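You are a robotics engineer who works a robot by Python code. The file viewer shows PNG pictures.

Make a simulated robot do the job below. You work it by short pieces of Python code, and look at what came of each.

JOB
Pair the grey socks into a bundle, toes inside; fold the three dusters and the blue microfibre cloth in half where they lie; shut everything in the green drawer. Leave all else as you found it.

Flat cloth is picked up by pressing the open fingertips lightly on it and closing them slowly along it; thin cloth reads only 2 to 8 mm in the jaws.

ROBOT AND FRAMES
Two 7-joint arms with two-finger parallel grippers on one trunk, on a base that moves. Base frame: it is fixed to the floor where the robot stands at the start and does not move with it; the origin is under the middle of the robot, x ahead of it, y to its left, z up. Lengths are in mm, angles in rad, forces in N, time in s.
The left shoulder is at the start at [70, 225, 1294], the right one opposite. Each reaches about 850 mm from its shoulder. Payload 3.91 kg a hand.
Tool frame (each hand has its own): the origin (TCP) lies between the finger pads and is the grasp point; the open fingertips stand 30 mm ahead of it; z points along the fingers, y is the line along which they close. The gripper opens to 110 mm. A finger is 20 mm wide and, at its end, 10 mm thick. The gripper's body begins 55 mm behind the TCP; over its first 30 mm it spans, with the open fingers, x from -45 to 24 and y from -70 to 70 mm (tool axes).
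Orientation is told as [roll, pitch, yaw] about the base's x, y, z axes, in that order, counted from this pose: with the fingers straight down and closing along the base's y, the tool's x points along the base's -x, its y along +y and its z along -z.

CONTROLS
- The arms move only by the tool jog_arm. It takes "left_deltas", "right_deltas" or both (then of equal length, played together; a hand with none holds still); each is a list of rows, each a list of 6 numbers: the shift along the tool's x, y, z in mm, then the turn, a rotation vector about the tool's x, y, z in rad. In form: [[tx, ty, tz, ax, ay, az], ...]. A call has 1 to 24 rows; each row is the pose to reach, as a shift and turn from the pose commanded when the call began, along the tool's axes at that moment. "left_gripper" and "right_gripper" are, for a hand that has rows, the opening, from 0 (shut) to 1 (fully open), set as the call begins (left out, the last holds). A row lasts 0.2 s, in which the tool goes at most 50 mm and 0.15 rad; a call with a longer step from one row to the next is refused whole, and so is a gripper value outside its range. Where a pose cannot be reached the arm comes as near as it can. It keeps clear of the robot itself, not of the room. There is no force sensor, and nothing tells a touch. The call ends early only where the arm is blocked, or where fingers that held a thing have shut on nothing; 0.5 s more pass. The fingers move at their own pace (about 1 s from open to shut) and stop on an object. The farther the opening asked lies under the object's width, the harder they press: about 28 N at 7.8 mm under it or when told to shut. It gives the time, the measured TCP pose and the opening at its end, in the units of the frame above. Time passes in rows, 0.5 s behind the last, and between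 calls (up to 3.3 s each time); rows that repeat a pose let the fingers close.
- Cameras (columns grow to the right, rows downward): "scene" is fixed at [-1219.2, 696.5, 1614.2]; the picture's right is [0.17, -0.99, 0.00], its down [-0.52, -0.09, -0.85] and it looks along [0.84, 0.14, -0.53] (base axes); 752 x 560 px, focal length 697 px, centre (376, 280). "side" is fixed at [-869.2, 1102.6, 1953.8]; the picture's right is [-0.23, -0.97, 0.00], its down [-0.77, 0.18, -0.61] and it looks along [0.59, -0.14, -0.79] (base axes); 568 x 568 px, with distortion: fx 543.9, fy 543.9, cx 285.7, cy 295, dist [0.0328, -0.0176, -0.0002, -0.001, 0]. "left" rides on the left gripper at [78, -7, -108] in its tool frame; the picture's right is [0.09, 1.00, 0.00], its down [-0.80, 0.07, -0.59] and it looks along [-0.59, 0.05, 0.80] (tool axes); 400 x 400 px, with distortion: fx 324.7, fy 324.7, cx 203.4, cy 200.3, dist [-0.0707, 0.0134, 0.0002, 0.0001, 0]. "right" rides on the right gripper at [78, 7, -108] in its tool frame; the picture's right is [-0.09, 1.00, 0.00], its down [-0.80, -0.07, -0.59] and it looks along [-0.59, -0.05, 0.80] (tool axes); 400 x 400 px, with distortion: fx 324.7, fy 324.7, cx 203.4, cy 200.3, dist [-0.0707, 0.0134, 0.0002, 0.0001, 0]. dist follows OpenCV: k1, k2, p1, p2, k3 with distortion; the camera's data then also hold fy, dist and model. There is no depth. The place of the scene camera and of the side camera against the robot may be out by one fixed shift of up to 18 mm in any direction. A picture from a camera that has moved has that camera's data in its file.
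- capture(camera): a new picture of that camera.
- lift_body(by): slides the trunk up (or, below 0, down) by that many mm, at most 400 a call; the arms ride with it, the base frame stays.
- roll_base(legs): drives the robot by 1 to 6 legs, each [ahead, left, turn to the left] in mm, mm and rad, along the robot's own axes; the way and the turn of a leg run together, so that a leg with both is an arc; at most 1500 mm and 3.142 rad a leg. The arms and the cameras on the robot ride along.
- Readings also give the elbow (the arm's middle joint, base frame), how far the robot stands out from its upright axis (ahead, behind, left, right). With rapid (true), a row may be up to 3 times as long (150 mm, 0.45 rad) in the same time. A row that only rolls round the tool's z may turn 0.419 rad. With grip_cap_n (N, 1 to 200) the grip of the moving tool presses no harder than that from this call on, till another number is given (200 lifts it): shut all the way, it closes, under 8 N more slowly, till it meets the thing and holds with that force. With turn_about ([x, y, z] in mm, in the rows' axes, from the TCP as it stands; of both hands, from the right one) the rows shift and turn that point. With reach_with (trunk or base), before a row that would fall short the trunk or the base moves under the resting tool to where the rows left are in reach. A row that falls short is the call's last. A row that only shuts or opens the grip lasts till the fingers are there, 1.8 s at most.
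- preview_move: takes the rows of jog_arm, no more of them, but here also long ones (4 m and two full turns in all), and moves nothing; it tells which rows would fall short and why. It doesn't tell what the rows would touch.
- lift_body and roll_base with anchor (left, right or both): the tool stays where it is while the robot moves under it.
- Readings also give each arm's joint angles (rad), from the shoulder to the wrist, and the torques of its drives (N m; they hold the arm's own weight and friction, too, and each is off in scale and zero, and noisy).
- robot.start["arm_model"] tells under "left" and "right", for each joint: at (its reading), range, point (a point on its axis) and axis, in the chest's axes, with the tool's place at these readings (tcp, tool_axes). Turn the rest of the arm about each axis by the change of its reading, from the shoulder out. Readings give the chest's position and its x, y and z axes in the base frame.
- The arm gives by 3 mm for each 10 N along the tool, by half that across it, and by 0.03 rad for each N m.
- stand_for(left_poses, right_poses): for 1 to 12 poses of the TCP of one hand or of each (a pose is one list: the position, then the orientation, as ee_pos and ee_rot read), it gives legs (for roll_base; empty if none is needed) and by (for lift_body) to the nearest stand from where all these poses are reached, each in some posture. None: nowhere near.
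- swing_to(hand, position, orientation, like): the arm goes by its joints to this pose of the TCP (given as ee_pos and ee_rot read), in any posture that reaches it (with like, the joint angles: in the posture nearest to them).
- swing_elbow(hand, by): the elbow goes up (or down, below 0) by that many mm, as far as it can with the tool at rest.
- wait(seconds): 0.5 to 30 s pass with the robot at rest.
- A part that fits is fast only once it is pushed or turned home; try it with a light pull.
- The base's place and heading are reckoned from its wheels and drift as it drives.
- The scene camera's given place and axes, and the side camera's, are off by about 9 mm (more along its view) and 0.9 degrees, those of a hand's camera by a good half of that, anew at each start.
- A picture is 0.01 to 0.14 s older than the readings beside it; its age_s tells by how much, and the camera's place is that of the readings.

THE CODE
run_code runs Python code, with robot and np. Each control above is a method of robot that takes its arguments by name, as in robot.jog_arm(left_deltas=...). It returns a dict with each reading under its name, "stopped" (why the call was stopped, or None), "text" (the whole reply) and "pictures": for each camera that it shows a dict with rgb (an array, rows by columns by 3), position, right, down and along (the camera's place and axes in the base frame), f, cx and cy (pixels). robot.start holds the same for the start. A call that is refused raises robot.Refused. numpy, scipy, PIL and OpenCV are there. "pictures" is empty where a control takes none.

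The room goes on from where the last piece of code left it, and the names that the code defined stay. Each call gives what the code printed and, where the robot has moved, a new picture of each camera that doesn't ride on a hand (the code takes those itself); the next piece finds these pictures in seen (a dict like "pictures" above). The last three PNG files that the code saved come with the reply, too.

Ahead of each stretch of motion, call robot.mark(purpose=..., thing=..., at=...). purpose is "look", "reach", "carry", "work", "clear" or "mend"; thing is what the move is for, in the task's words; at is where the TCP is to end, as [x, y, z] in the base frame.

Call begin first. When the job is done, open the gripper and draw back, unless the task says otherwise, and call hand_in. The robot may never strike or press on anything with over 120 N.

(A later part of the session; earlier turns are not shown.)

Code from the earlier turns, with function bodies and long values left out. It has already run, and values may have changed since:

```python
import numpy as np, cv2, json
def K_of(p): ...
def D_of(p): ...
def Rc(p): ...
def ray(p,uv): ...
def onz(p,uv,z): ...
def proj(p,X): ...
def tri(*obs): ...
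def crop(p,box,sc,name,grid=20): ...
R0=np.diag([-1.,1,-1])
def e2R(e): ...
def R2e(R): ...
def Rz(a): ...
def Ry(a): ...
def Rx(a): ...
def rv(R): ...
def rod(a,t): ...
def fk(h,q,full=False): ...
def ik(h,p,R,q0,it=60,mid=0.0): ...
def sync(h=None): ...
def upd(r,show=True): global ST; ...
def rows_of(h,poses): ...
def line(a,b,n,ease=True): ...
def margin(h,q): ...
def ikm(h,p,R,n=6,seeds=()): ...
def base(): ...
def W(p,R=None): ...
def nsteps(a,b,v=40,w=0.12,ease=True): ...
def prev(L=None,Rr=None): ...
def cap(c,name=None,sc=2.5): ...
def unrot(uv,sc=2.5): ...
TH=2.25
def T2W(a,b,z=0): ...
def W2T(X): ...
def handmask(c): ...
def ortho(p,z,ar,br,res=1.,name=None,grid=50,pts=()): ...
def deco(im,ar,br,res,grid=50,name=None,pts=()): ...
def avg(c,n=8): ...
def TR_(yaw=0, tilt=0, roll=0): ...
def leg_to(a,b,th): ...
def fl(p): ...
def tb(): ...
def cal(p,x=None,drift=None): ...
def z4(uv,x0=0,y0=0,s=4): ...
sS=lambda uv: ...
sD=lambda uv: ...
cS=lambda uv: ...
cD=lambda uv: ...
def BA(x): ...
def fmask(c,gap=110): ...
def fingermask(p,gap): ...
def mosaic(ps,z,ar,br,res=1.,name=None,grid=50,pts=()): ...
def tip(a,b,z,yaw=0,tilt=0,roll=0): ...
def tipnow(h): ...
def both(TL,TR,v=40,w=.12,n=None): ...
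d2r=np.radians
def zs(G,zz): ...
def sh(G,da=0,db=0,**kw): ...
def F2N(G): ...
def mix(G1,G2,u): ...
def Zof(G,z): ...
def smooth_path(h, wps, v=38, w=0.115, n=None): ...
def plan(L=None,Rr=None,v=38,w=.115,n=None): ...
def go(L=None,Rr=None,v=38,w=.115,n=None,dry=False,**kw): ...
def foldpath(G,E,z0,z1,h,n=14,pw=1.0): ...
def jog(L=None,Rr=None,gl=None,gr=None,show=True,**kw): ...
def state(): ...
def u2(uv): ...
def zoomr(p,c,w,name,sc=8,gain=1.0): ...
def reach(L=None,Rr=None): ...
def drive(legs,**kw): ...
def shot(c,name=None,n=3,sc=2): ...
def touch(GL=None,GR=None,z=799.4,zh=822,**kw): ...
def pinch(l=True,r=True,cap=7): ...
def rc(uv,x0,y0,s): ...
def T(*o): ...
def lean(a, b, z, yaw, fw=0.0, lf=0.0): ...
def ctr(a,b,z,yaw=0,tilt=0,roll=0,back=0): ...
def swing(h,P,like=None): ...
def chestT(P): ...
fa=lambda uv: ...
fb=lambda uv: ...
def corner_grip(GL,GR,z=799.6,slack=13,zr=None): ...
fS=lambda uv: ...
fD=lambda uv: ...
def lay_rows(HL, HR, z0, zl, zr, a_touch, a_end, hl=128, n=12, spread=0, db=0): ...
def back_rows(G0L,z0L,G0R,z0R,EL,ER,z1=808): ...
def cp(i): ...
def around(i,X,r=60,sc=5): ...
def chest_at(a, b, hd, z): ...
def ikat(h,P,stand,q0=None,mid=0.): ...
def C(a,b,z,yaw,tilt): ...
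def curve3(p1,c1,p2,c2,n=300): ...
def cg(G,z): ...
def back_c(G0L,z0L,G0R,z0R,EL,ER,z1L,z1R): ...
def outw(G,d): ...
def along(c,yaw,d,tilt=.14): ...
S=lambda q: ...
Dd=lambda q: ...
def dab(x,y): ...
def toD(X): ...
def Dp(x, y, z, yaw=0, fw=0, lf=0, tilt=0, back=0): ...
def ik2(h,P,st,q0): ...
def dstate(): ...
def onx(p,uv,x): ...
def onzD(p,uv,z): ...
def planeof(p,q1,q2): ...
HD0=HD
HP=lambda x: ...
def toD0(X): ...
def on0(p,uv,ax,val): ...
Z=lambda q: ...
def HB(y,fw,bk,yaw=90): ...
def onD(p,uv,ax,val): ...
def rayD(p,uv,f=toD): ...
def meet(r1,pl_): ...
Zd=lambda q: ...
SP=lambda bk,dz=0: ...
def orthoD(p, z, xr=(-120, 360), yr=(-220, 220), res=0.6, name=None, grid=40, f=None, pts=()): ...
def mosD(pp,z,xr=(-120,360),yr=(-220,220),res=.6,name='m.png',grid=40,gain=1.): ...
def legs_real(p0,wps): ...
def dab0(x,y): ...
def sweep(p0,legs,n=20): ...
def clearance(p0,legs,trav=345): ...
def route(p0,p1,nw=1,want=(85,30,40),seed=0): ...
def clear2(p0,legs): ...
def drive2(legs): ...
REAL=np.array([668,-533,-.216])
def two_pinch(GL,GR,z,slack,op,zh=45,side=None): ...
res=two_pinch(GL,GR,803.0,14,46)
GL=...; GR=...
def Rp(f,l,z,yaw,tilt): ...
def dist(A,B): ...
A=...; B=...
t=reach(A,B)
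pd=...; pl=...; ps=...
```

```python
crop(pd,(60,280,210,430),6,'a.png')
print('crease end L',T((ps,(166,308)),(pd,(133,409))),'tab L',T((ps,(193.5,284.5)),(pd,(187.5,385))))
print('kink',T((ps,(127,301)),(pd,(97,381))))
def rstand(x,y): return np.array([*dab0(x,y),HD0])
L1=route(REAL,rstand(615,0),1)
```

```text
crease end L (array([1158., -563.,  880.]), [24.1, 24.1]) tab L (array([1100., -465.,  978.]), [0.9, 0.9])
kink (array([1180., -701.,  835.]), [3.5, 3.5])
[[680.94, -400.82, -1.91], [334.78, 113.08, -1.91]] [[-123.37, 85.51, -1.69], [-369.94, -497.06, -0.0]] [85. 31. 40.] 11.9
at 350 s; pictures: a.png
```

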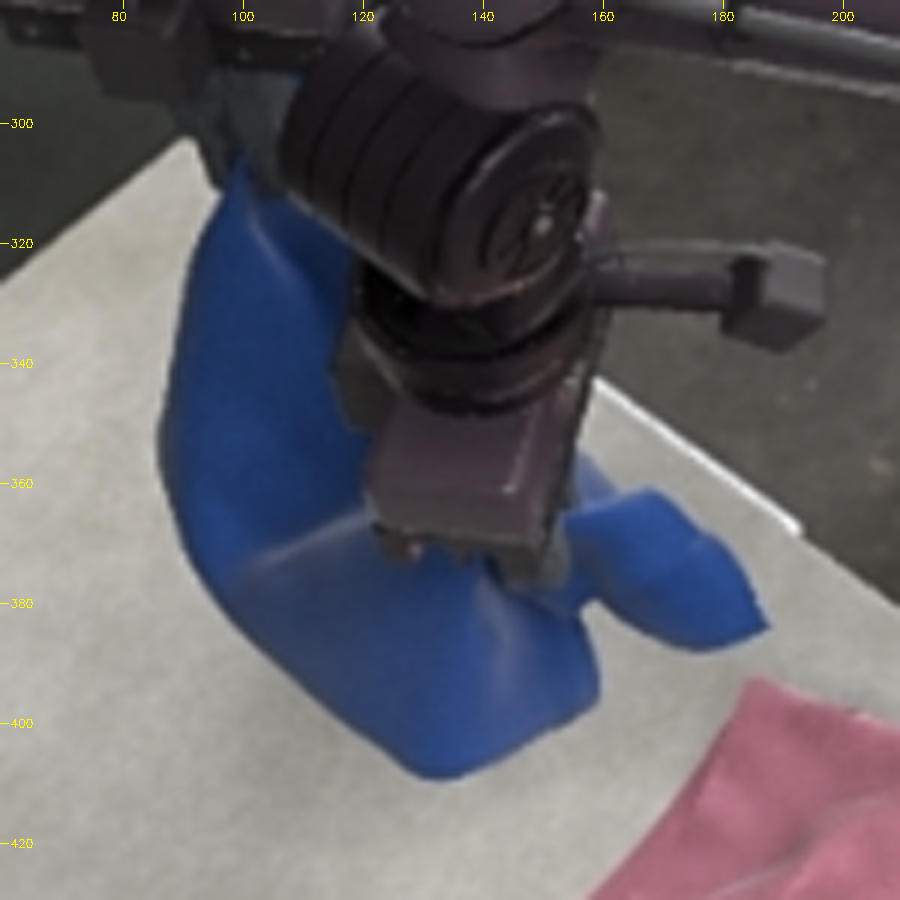

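```python
def toR(X):
    B_=base();return (Rz(-B_[2])@(np.array(X,float)-[B_[0],B_[1],0])).round(0)
for n,o in[('endL',[(ps,(166,308)),(pd,(159,396))]),('kinkL',[(ps,(127,301)),(pd,(133,409))]),('kinkL2',[(ps,(127,301)),(pd,(133,409)),(pl,u2((240,490)))]),('mid',[(ps,(116,270)),(pd,(97,379))]),('tabL',[(ps,(193.5,284.5)),(pd,(187.5,385))])]:
    X,e=tri(*o);print(n,toR(X),e)
```

```text
endL [442.  88. 908.] [2.5, 2.5]
kinkL [501.  97. 940.] [2.6, 2.6]
kinkL2 [502. 111. 953.] [4.0, 7.6, 4.5]
mid [521.  -8. 943.] [0.7, 0.7]
tabL [393. 141. 978.] [0.9, 0.9]
at 350 s; pictures: none, as the robot has not moved
```

```python
robot.mark(purpose='carry',thing='blue microfibre cloth (to the green drawer)',at=T2W(*dab0(237,96),490).round().tolist())
drive2(L1)
pl=shot('left','l.png');pr=shot('right','r.png');ps=shot('scene');pd=shot('side')
```

```text
t 357.4 stopped None base [332.4 104.3] -1.869 chestz 1099.0
  left tip [ 291.7 -353.2 1000. ] low 999.3 gap 7.4 q [2.5, 0.45, -2.09, 1.85, -1.23, 0.74, 2.12] err [ 0. -0.  0.] 0.0
  right tip [ 108.3 -297.4 1000.2] low 999.5 gap 5.6 q [2.48, 0.46, -2.05, 1.84, -1.27, 0.72, 2.14] err [ 0. -0.  0.] 0.0
time: 357.4 | left_ee_pos: [89.9, 449.5, 1029.9] | left_ee_rot: [0.0, -0.061, -0.4] | left_finger_gap: 7.4 | left_joint angles: [2.498, 0.452, -2.087, 1.852, -1.225, 0.
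pic 250 left
pic 251 right
pic 252 scene
pic 253 side
at 357 s; pictures: scene, side, l.png, r.png
```

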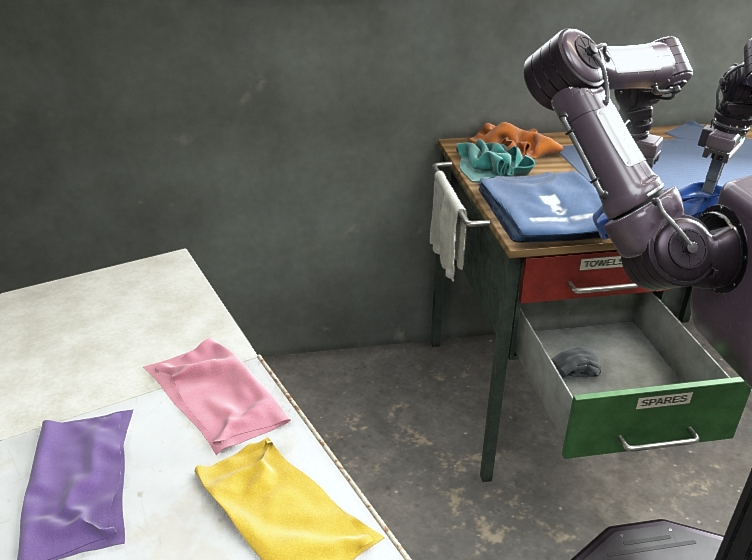

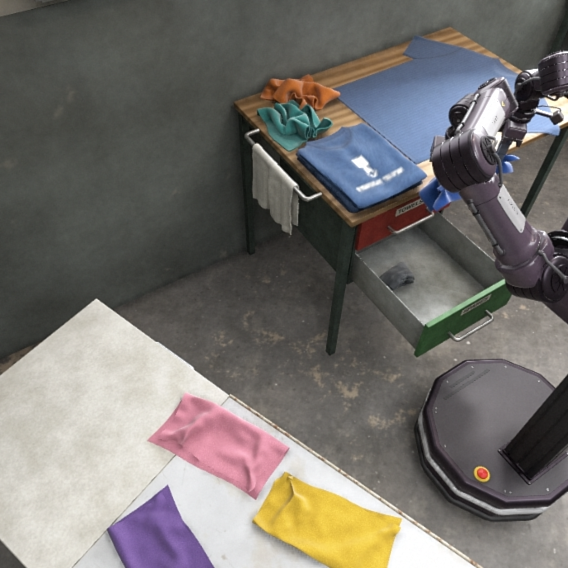

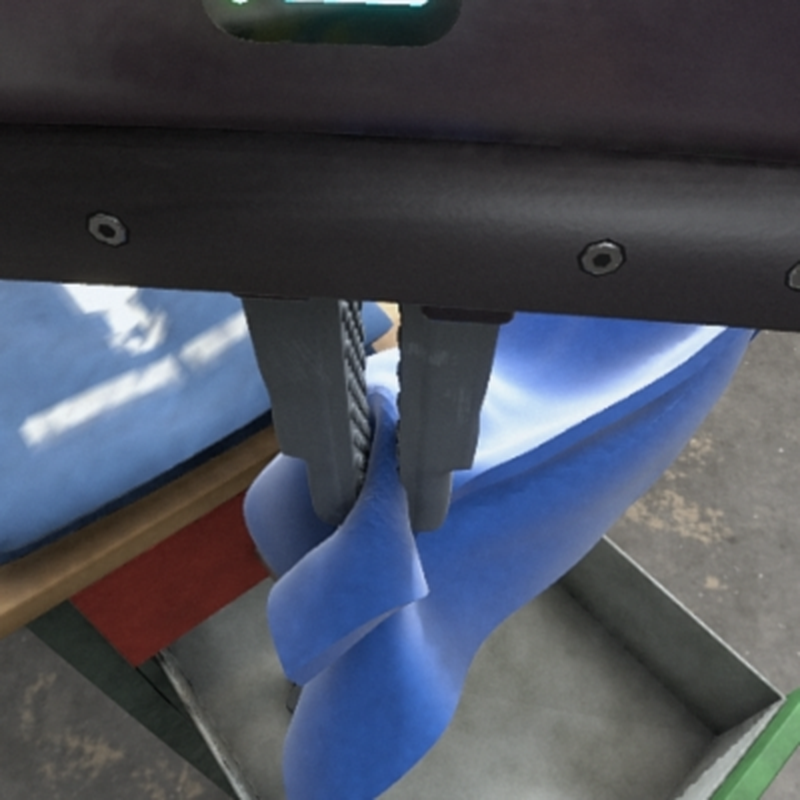

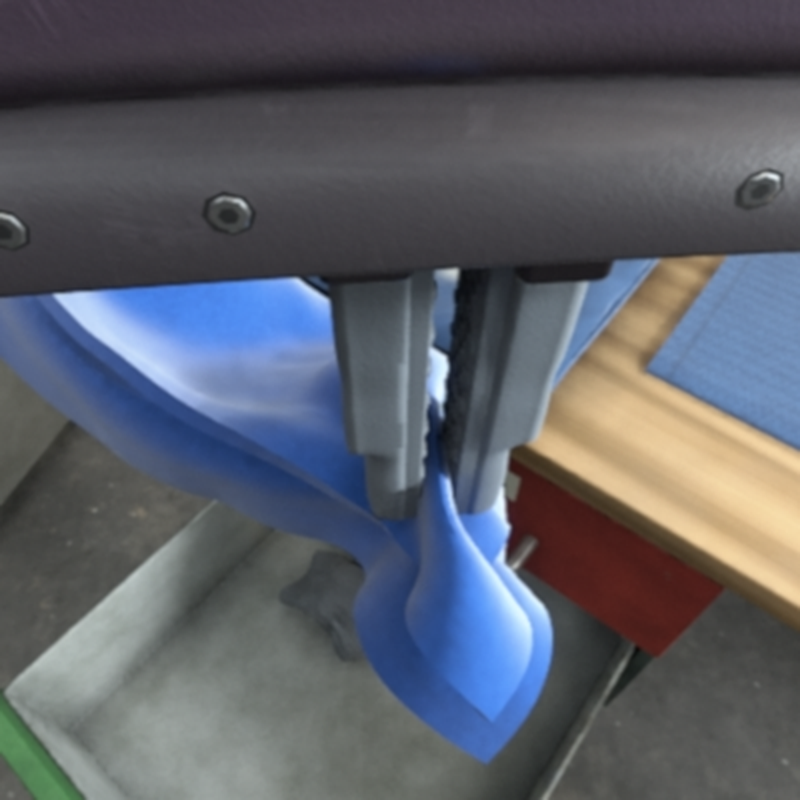

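```python
from scipy.optimize import least_squares
def dW(x,y,z,O,H): 
    ab=O-x*np.array([np.cos(H),np.sin(H)])+y*np.array([-np.sin(H),np.cos(H)]);return T2W(ab[0],ab[1],z)
def fit_drawer(pts,lines,free=True,g0=(612,183,327,642,198)):
    # pts: (pic,uv,name); lines: (pic,uv,side)
    B_=base();H0=B_[2]-TH;O0=W2T([B_[0],B_[1],0])[:2]+615*np.array([np.cos(H0),np.sin(H0)]);g0=np.array(g0,float)
    def res(x):
        O=x[:2];H=x[2];zw,yw,xf,zr,yr=x[3:8] if free else g0
        M=dict(FL=(xf,yw,zw),FR=(xf,-yw,zw),RL=(0,yr,zr),RR=(0,-yr,zr));r=[]
        for p,uv,n in pts: r+=list(proj(p,[dW(*M[n],O,H)])[0]-u2(uv))
        for p,uv,s_ in lines:
            o,d=ray(p,u2(uv));X=o+d*(zw-o[2])/d[2];t=W2T(X)[:2]-O;r.append((t@[-np.sin(H),np.cos(H)]-s_*yw)*.6)
        if free: r+=list((x[3:8]-g0)/np.array([15,6,6,6,4]))
        return np.array(r)
    x0=np.r_[O0,H0,g0] if free else np.r_[O0,H0]
    f=least_squares(res,x0,x_scale=[1,1,.003]+[1]*(len(x0)-3));print(f.x.round(3),np.round(f.fun,1));return f.x
x=fit_drawer([(pl,(781,698),'FR'),(pl,(137,666),'RL'),(pr,(5,693),'FL'),(pr,(655,656),'RR')],[(pl,(605,537),-1),(pl,(163,657),1),(pl,(240,795),1),(pr,(215,503),1),(pr,(632,648),-1),(pr,(535,795),-1)])
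DO=x[:2].copy();HD=x[2];GEO=x[3:8].copy();dstate()
```

```text
[ 150.469 -488.546   -1.876  604.885  180.751  327.349  642.002  196.647] [ 0.2  0.9  1.   1.2  1.  -0.   0.9 -1.3 -1.1 -0.4  1.2 -0.1 -1.5  2.3
 -0.5 -0.4  0.1  0.  -0.3]
 D base [620.2  -4.9] 0.007 left [ 171.6   93.9 1000. ] elbow [ 380.  339. 1315.] right [ 169.6  -97.7 1000.2] elbow [ 369. -344. 1310.]
at 357 s; pictures: none, as the robot has not moved
```

```python
robot.mark(purpose='carry',thing='blue microfibre cloth (into the green drawer)',at=Dp(237,96,488,-45)[0].round().tolist())
A,B=plan([Dp(200,95,850,-40,-.15),Dp(218,93,640,-32,-.42)],[Dp(200,-95,850,39,-.15),Dp(218,-93,640,32,-.42)],v=36)
t=reach(A,B);print(len(A),dist(A,B),t)
if 'every' in t:
    jog(A,B);dstate()
    pl=shot('left','l.png');pr=shot('right','r.png');ps=shot('scene');pd=shot('side')
    crop(ps,(520,230,752,460),4,'a.png')
```

```text
13 [191. 191. 191. 191. 190. 190. 189. 189. 188. 188. 187. 186. 186.] every row is in reach
t 361.0 stopped None base [331.5 102.5] -1.864 chestz 1098.5
  left tip [ 305.6 -309.9  640.4] low 635.1 gap 7.2 q [1.56, 0.22, -2.21, 1.37, -1.11, 0.48, 2.14] err [ 0.8 -1.2  0.4] 0.004
  right tip [ 126.9 -252.7  640. ] low 634.9 gap 5.6 q [1.58, 0.23, -2.24, 1.4, -1.08, 0.5, 2.18] err [-0.4  0.   0. ] 0.005
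 D base [618.1  -5.1] 0.012 left [217.   94.2 640.4] elbow [ 258.  276. 1084.] right [217.8 -93.5 640. ] elbow [ 251. -277. 1088.] 
pic 254 left
pic 255 right
pic 256 scene
pic 257 side
at 361 s; pictures: scene, side, l.png, r.png, a.png
```

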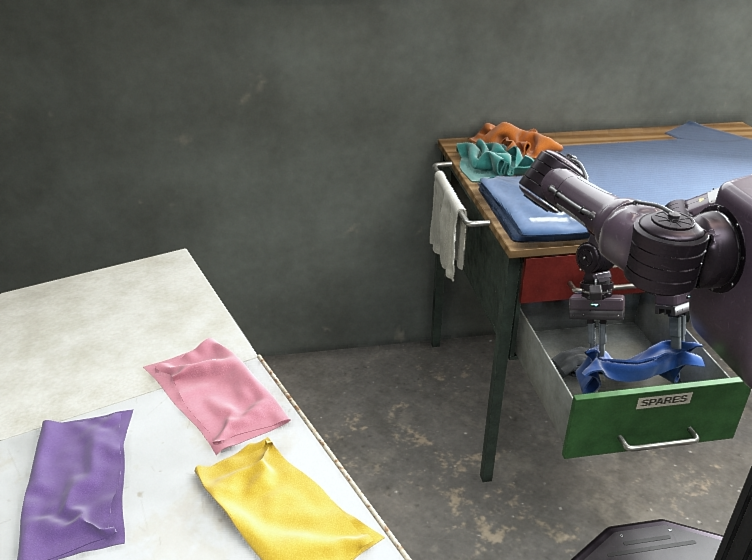

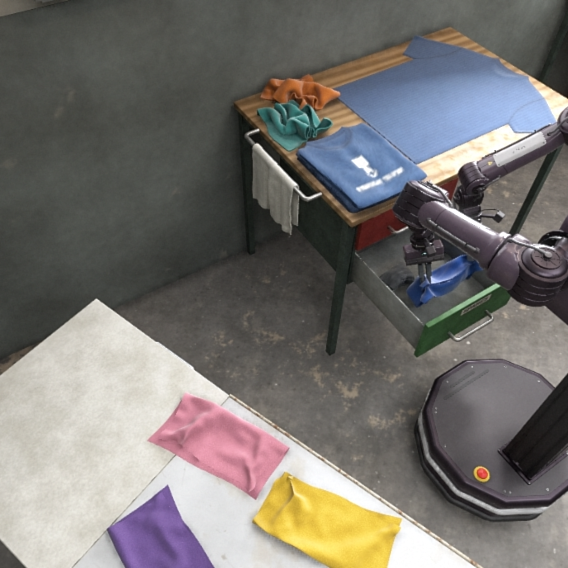

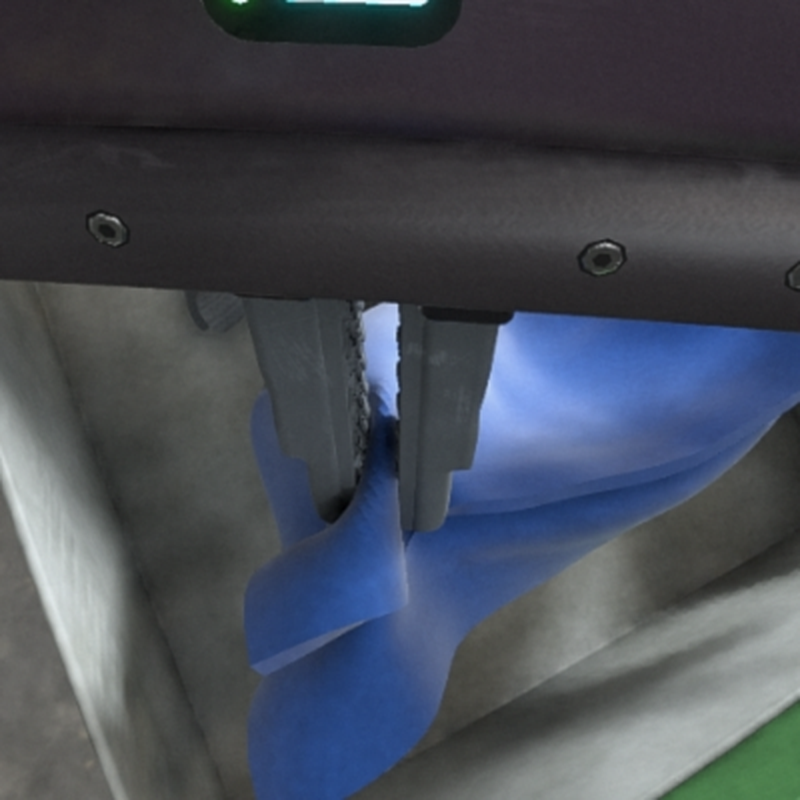

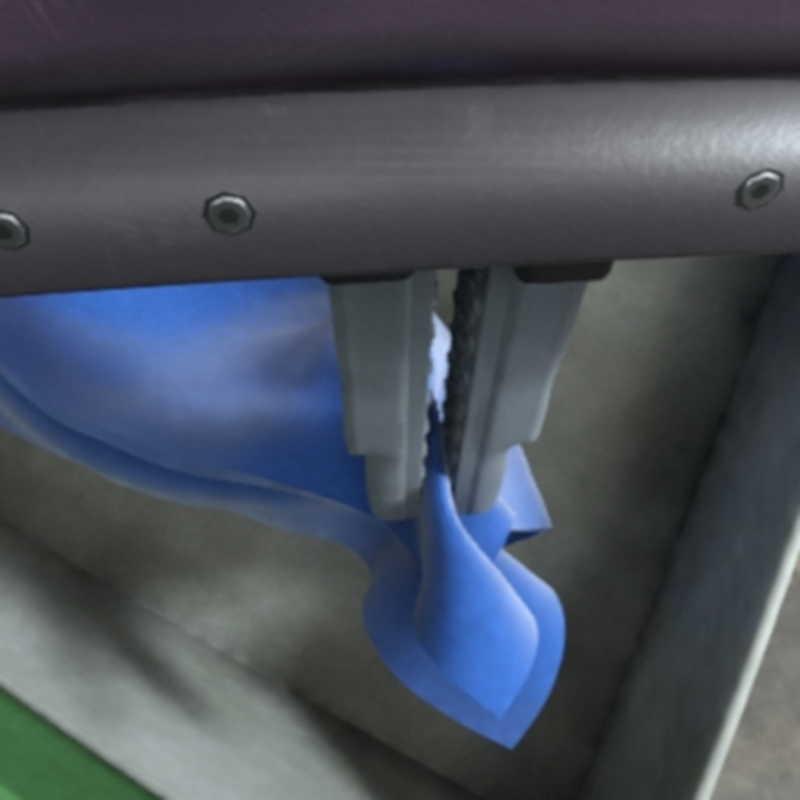

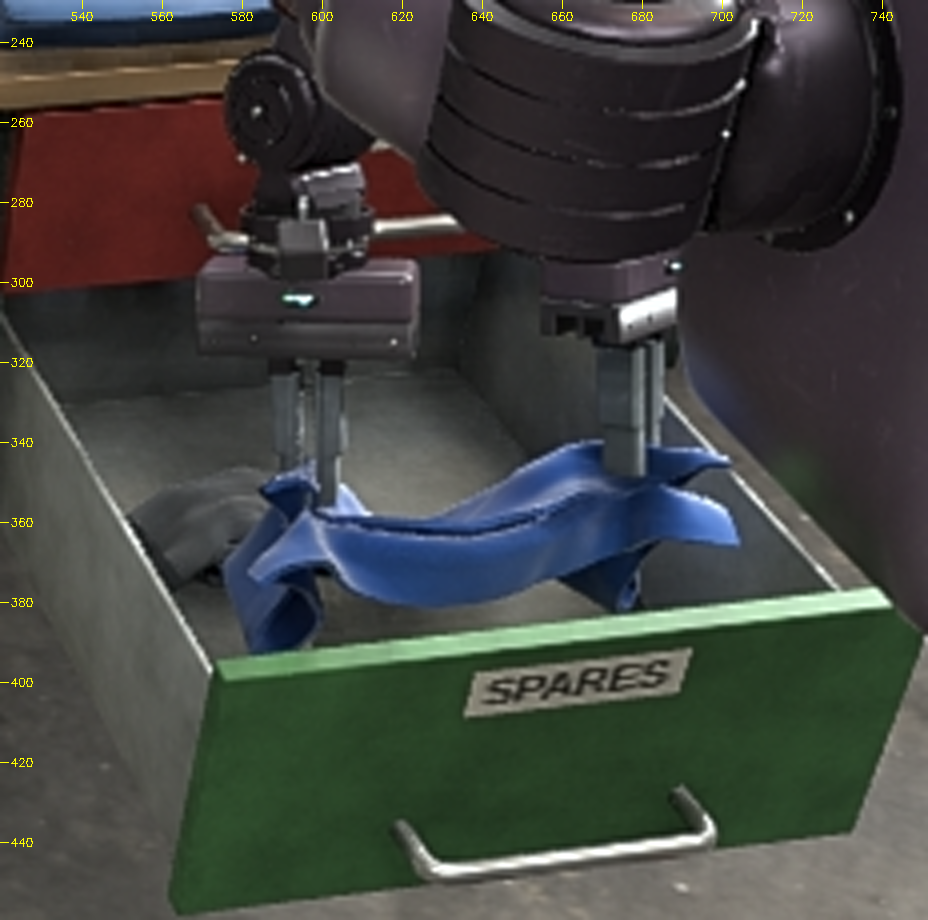

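```python
def triD(*o):
    A_=np.zeros((3,3));b_=np.zeros(3);R_=[]
    for p,uv in o:
        o_,d=rayD(p,uv,toD if p['cam'] in('left','right') else toD0);d=d/np.linalg.norm(d);M=np.eye(3)-np.outer(d,d);A_+=M;b_+=M@o_;R_.append((o_,M))
    X=np.linalg.solve(A_,b_);return X.round(0),[round(float(np.linalg.norm(M@(X-o_))),1) for o_,M in R_]
Zs=lambda q:z4(q,520,230,4)
print('right end',triD((pr,u2((550,527))),(ps,Zs((627,610)))))
print('right tab',triD((pr,u2((513,748))),(ps,Zs((738,545)))))
print('left kink',triD((pl,u2((256,410))),(ps,Zs((228,562)))))
crop(pd,(385,235,505,325),8,'a.png');crop(ps,(560,335,640,405),12,'b.png')
```

```text
right end (array([ 207., -125.,  522.]), [1.0, 1.0])
right tab (array([ 266., -134.,  618.]), [1.5, 1.5])
left kink (array([169., 110., 559.]), [2.0, 2.0])
at 361 s; pictures: a.png, b.png
```

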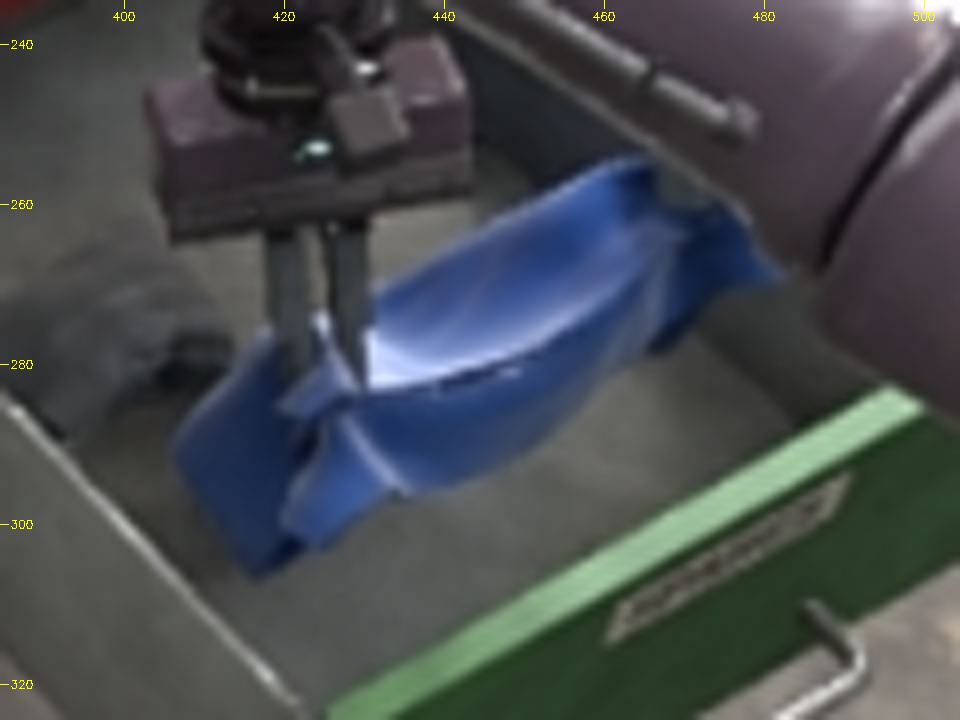

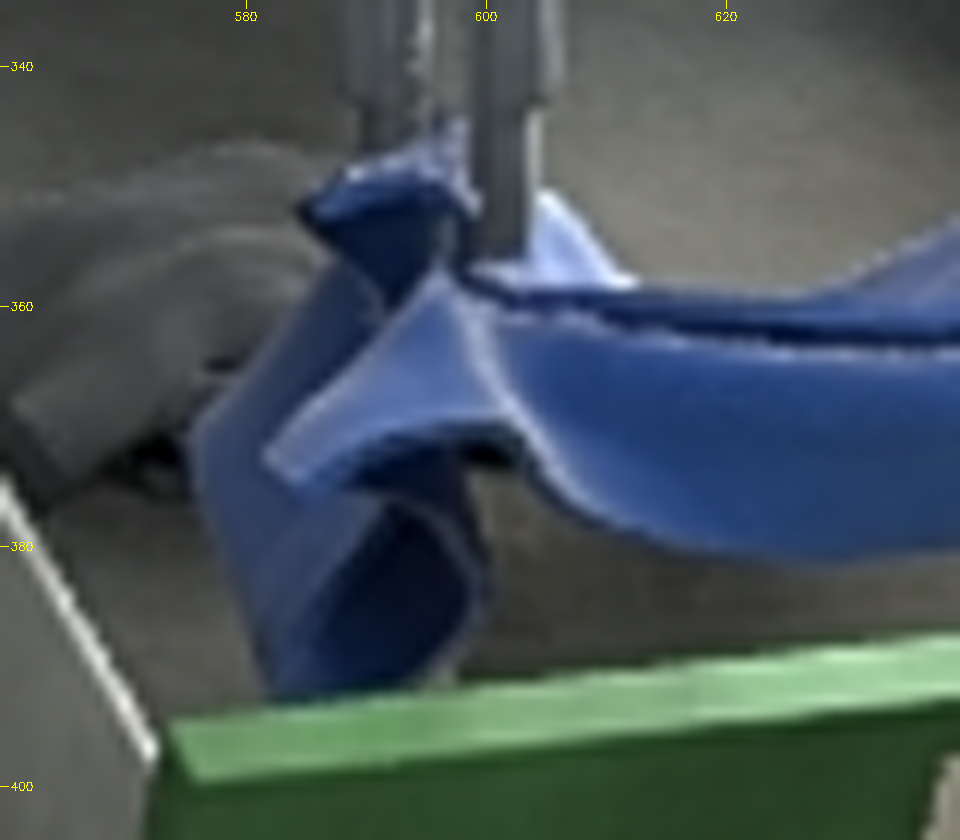

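```python
print('left end',triD((pd,z4((258,578),385,235,8)),(ps,z4((300,720),560,335,12))))
WL=[(170,130,590,-25,-.12),(168,130,562,-25,-.1),(200,92,536,-27,-.05),(228,88,524,-34,0),(252,94,518,-42,0)]
WR=[(170,-52,628,32,-.12),(168,-52,606,32,-.1),(200,-88,586,33,-.05),(228,-97,550,37,0),(252,-96,520,42,0)]
A,B=plan([Dp(*w) for w in WL[:2]],[Dp(*w) for w in WR[:2]],v=30)
def seg(h,W_,ns):
    out=[]
    for w0,w1,n in zip(W_[:-1],W_[1:],ns): out+=line(Dp(*w0),Dp(*w1),n,False)
    return out
A+=seg('left',WL[1:]+[(238,96,498,-45,0)],[3,2,2,2]);B+=seg('right',WR[1:]+[(238,-96,498,44,0)],[3,2,2,2])
t=reach(A,B);print(len(A),dist(A,B),t)
if 'every' in t:
    jog(A,B);dstate()
    pl=shot('left','l.png');pr=shot('right','r.png');ps=shot('scene');pd=shot('side')
    crop(pd,(375,225,515,335),7,'a.png')
```

```text
left end (array([224., 113., 535.]), [0.4, 0.4])
14 [185. 186. 187. 187. 187. 187. 187. 187. 186. 187. 188. 190. 191. 192.] every row is in reach
t 364.7 stopped None base [331.6 102.4] -1.864 chestz 1099.2
  left tip [ 313.7 -291.3  498.1] low 498.0 gap 7.0 q [1.22, 0.31, -2.19, 1.44, -0.81, -0.25, 1.92] err [ 0.  -0.9  0.1] 0.004
  right tip [ 129.9 -232.8  498. ] low 498.0 gap 5.2 q [1.22, 0.32, -2.19, 1.46, -0.81, -0.27, 1.95] err [-0.5 -0.1  0. ] 0.005
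 D base [618.1  -5.1] 0.012 left [237.2  96.3 498.1] elbow [285. 303. 988.] right [237.7 -96.5 498. ] elbow [ 279. -305.  987.] 
pic 258 left
pic 259 right
pic 260 scene
pic 261 side
at 365 s; pictures: scene, side, l.png, r.png, a.png
```

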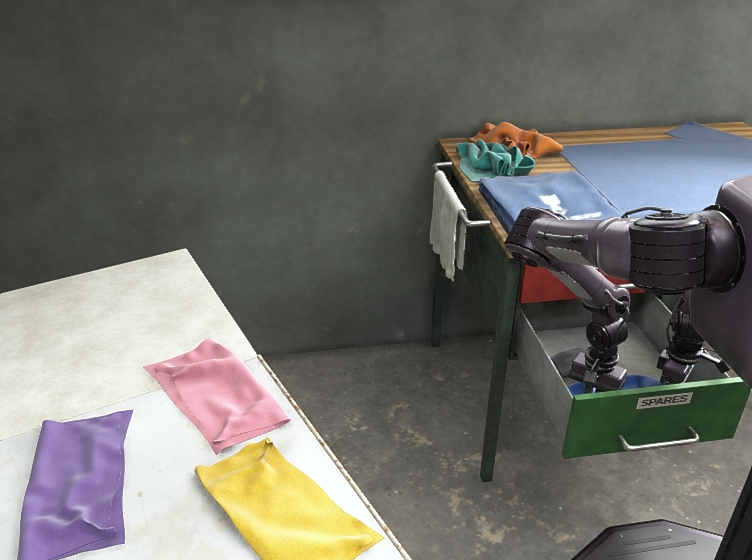

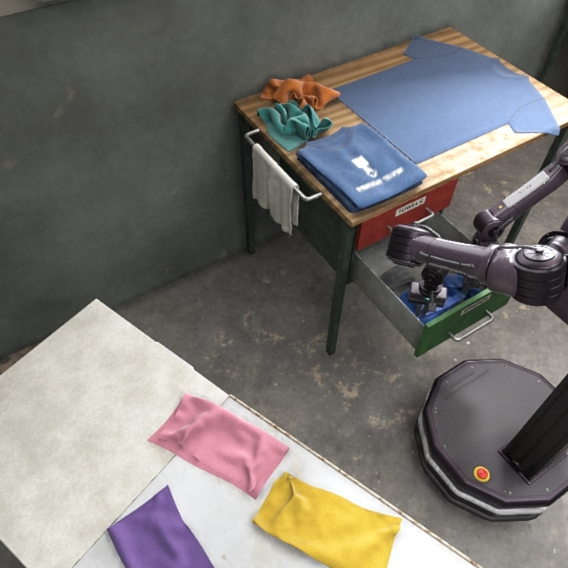

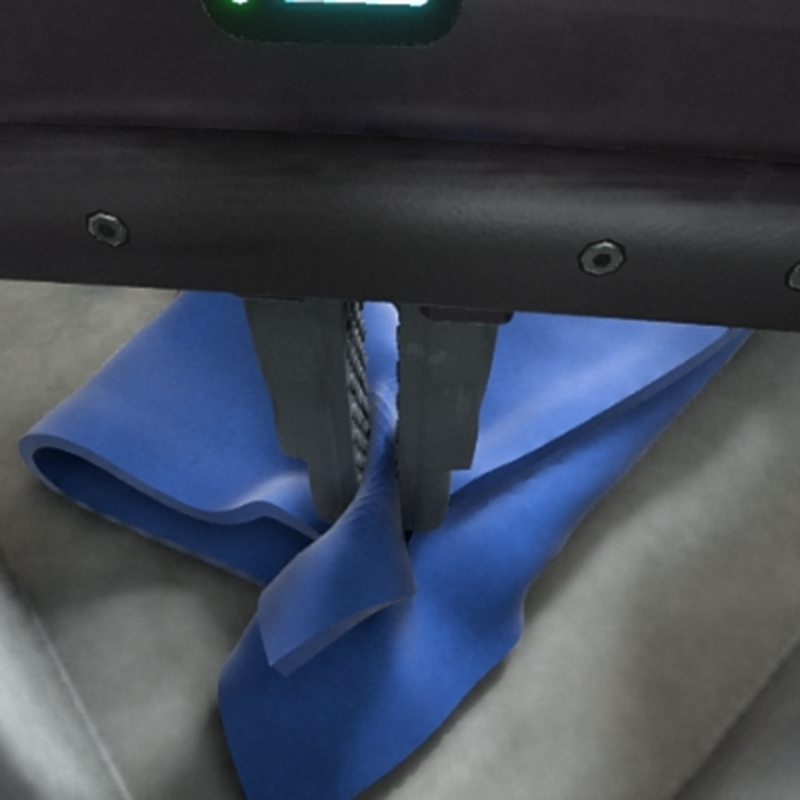

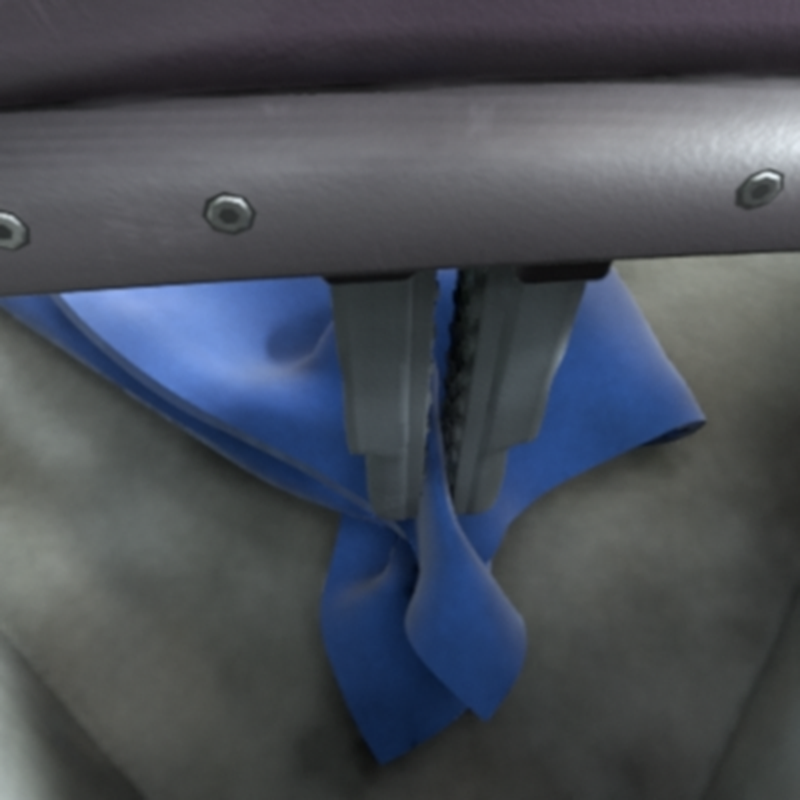

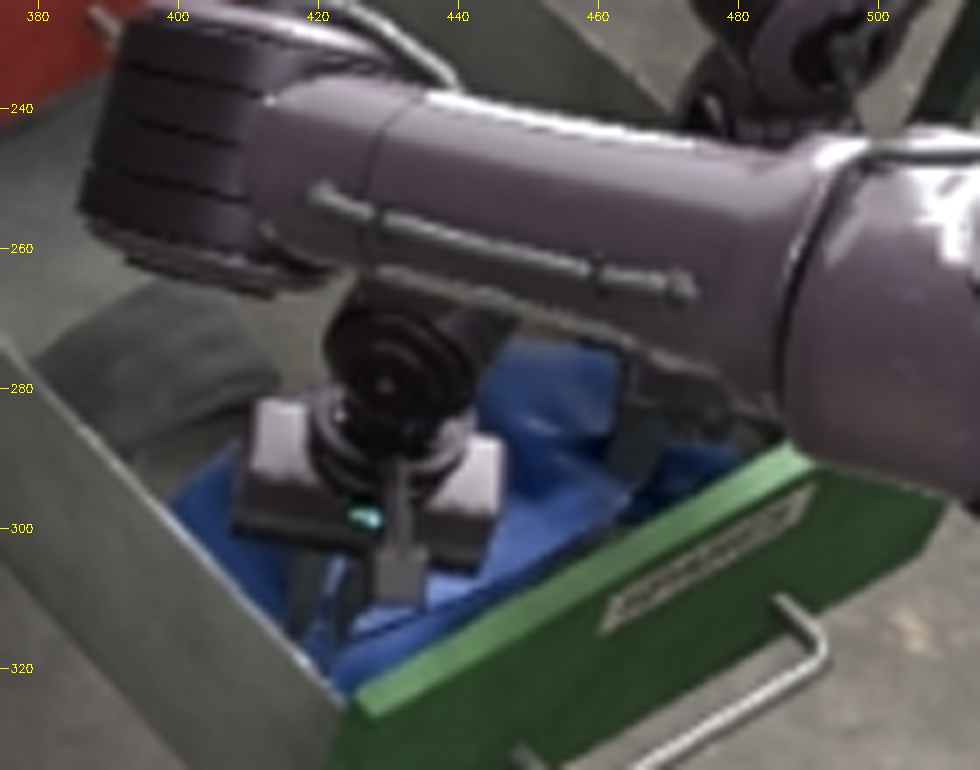

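```python
_=mosD([pl,pr,ps,pd],482,(60,340),(-200,200),.4,gain=1.4,grid=20)
```

```text
at 365 s; pictures: m.png
```

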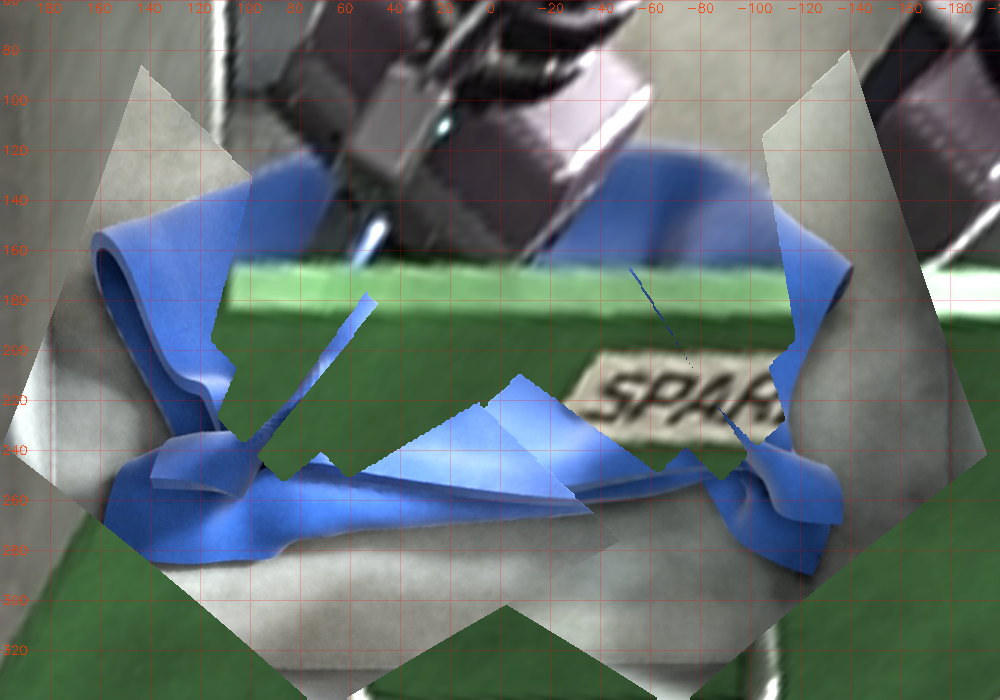

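```python
robot.mark(purpose='mend',thing='blue microfibre cloth (uncurl its front margin)',at=Dp(228,97,489,-45)[0].round().tolist())
WL=[(238,96,498,-45,0),(243,97,514,-45,-.12),(256,98,530,-45,-.26),(268,98,536,-45,-.38),(268,98,526,-45,-.42),(258,98,512,-45,-.4),(246,98,502,-45,-.33),(235,98,494,-45,-.24),(229,98,490,-45,-.16)]
A=[Dp(*w) for w in WL[1:]];B=[Dp(w[0],-w[1],w[2],44,w[4]) for w in WL[1:]]
t=reach(A,B);print(len(A),dist(A,B),t)
if 'every' in t:
    jog(A,B);dstate()
    pl=shot('left','l.png');pr=shot('right','r.png');ps=shot('scene');pd=shot('side')
    _=mosD([pl,pr],482,(60,340),(-200,200),.4,gain=1.4,grid=20)
```

```text
8 [194. 196. 196. 196. 196. 196. 196. 196.] every row is in reach
t 366.7 stopped None base [331.5 102.5] -1.864 chestz 1099.6
  left tip [ 312.5 -300.7  490.6] low 488.5 gap 6.8 q [1.2, 0.24, -2.17, 1.23, -0.89, 0.0, 1.83] err [-0.3 -1.1  0.6] 0.003
  right tip [ 125.3 -240.7  490.9] low 488.9 gap 5.0 q [1.19, 0.26, -2.17, 1.24, -0.89, -0.01, 1.87] err [-0.7 -0.1  0.9] 0.004
 D base [618.1  -5.1] 0.012 left [227.9  98.  490.6] elbow [282. 279. 981.] right [228.8 -98.6 490.9] elbow [ 277. -284.  981.] 
pic 262 left
pic 263 right
pic 264 scene
pic 265 side
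at 367 s; pictures: scene, side, l.png, r.png, m.png
```

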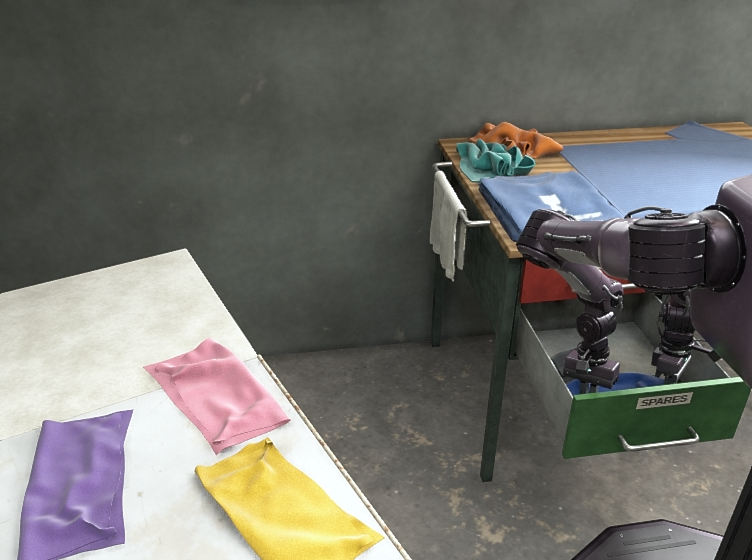

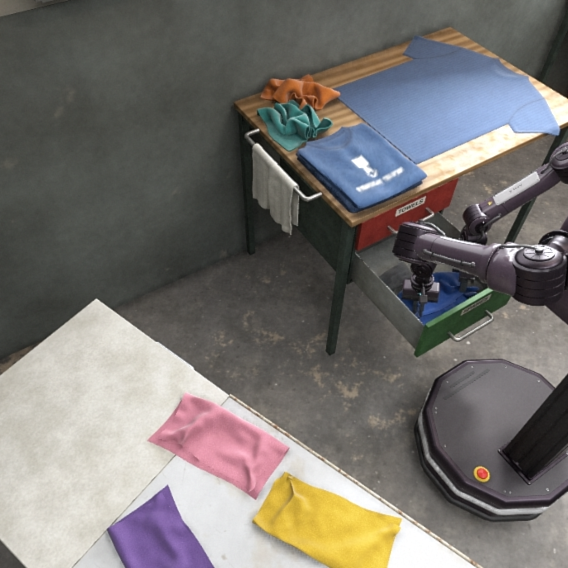

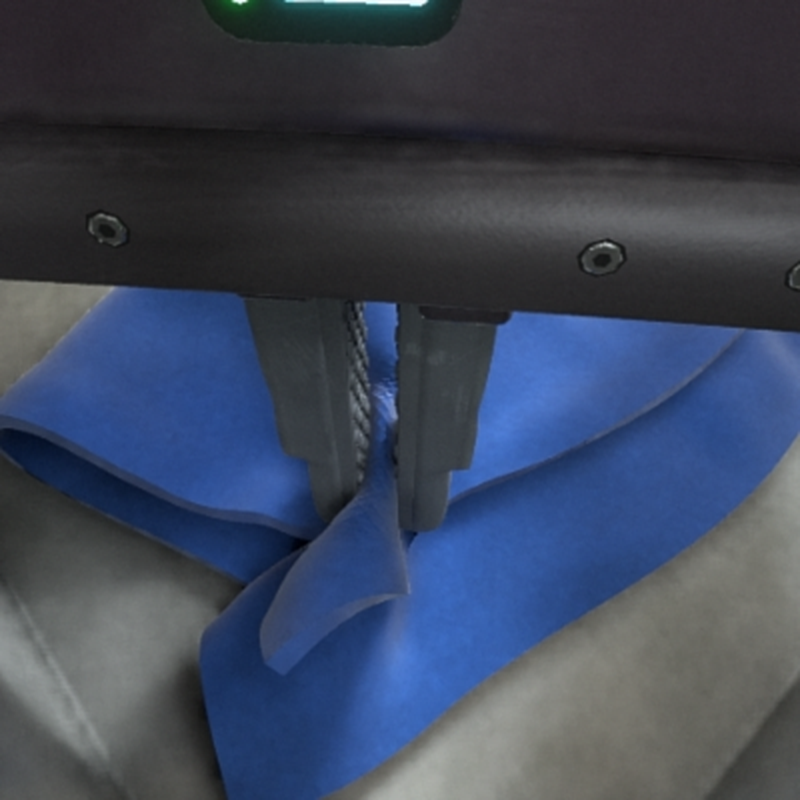

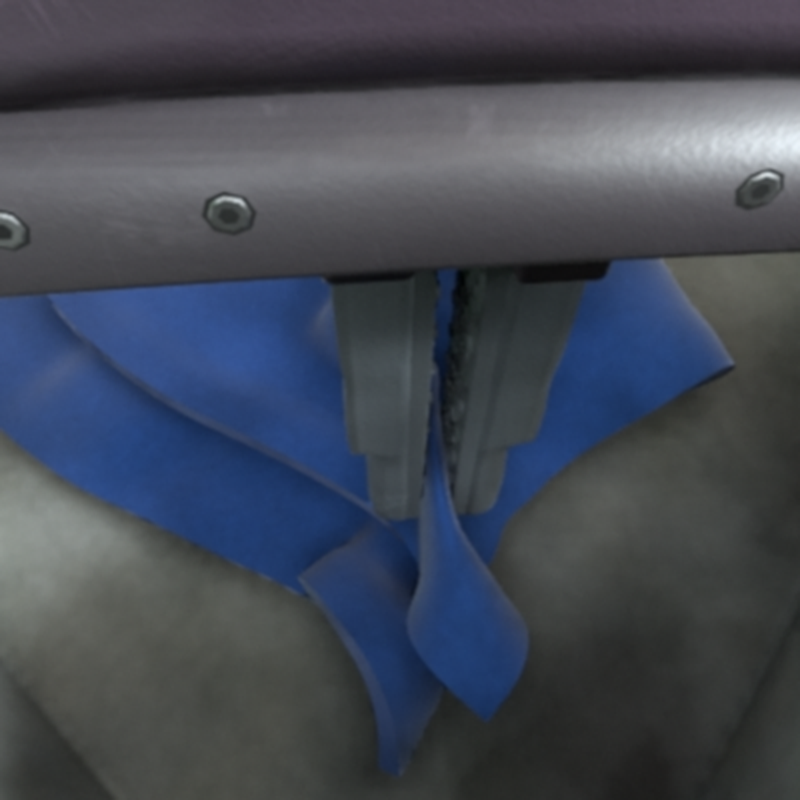

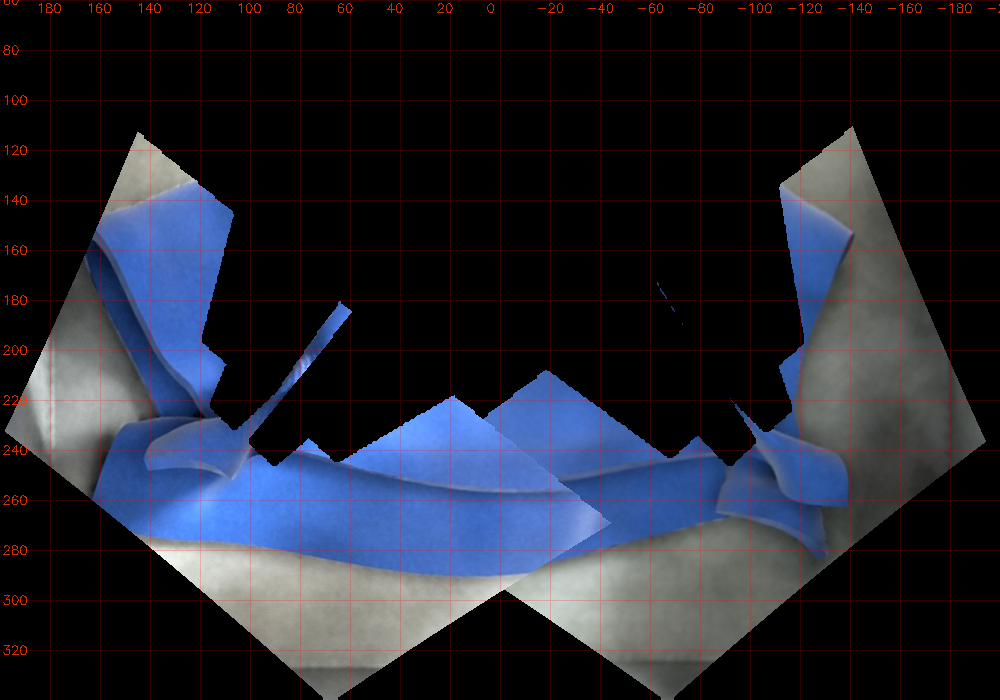

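```python
robot.mark(purpose='clear',thing='blue microfibre cloth',at=Dp(225,100,640,-45)[0].round().tolist())
WL=[(230,99,488,-.12),(232,101,487.5,-.1),(236,104,488,-.1),(238,106,494,-.1),(238,106,512,-.08),(235,105,545,-.04),(230,104,585,0),(226,104,615,.03),(224,104,630,.04)]
A=[Dp(x,y,z,-45,f) for x,y,z,f in WL];B=[Dp(x,-y,z,44,f) for x,y,z,f in WL]
t=reach(A,B);print(t)
if 'every' in t:
    jog(A,B,gl=50/110,gr=50/110,grip_cap_n=200);dstate()
    pl=shot('left','l.png');pr=shot('right','r.png');ps=shot('scene');pd=shot('side')
    _=mosD([pl,pr],482,(60,340),(-200,200),.4,gain=1.4,grid=20)
```

```text
every row is in reach
t 369.7 stopped None base [331.5 102.5] -1.864 chestz 1099.2
  left tip [ 317.8 -306.2  629.5] low 628.6 gap 50.0 q [1.44, 0.51, -2.02, 1.82, -1.08, -0.27, 2.04] err [ 0.8 -0.1 -0.5] 0.005
  right tip [ 118.  -244.2  629.5] low 628.4 gap 49.8 q [1.44, 0.51, -2.02, 1.82, -1.09, -0.28, 2.09] err [-0.6 -0.6 -0.5] 0.004
 D base [618.1  -5.1] 0.012 left [224.2 104.7 629.5] elbow [ 287.  356. 1056.] right [ 223.3 -104.5  629.5] elbow [ 280. -355. 1055.] 
pic 266 left
pic 267 right
pic 268 scene
pic 269 side
at 370 s; pictures: scene, side, l.png, r.png, m.png
```

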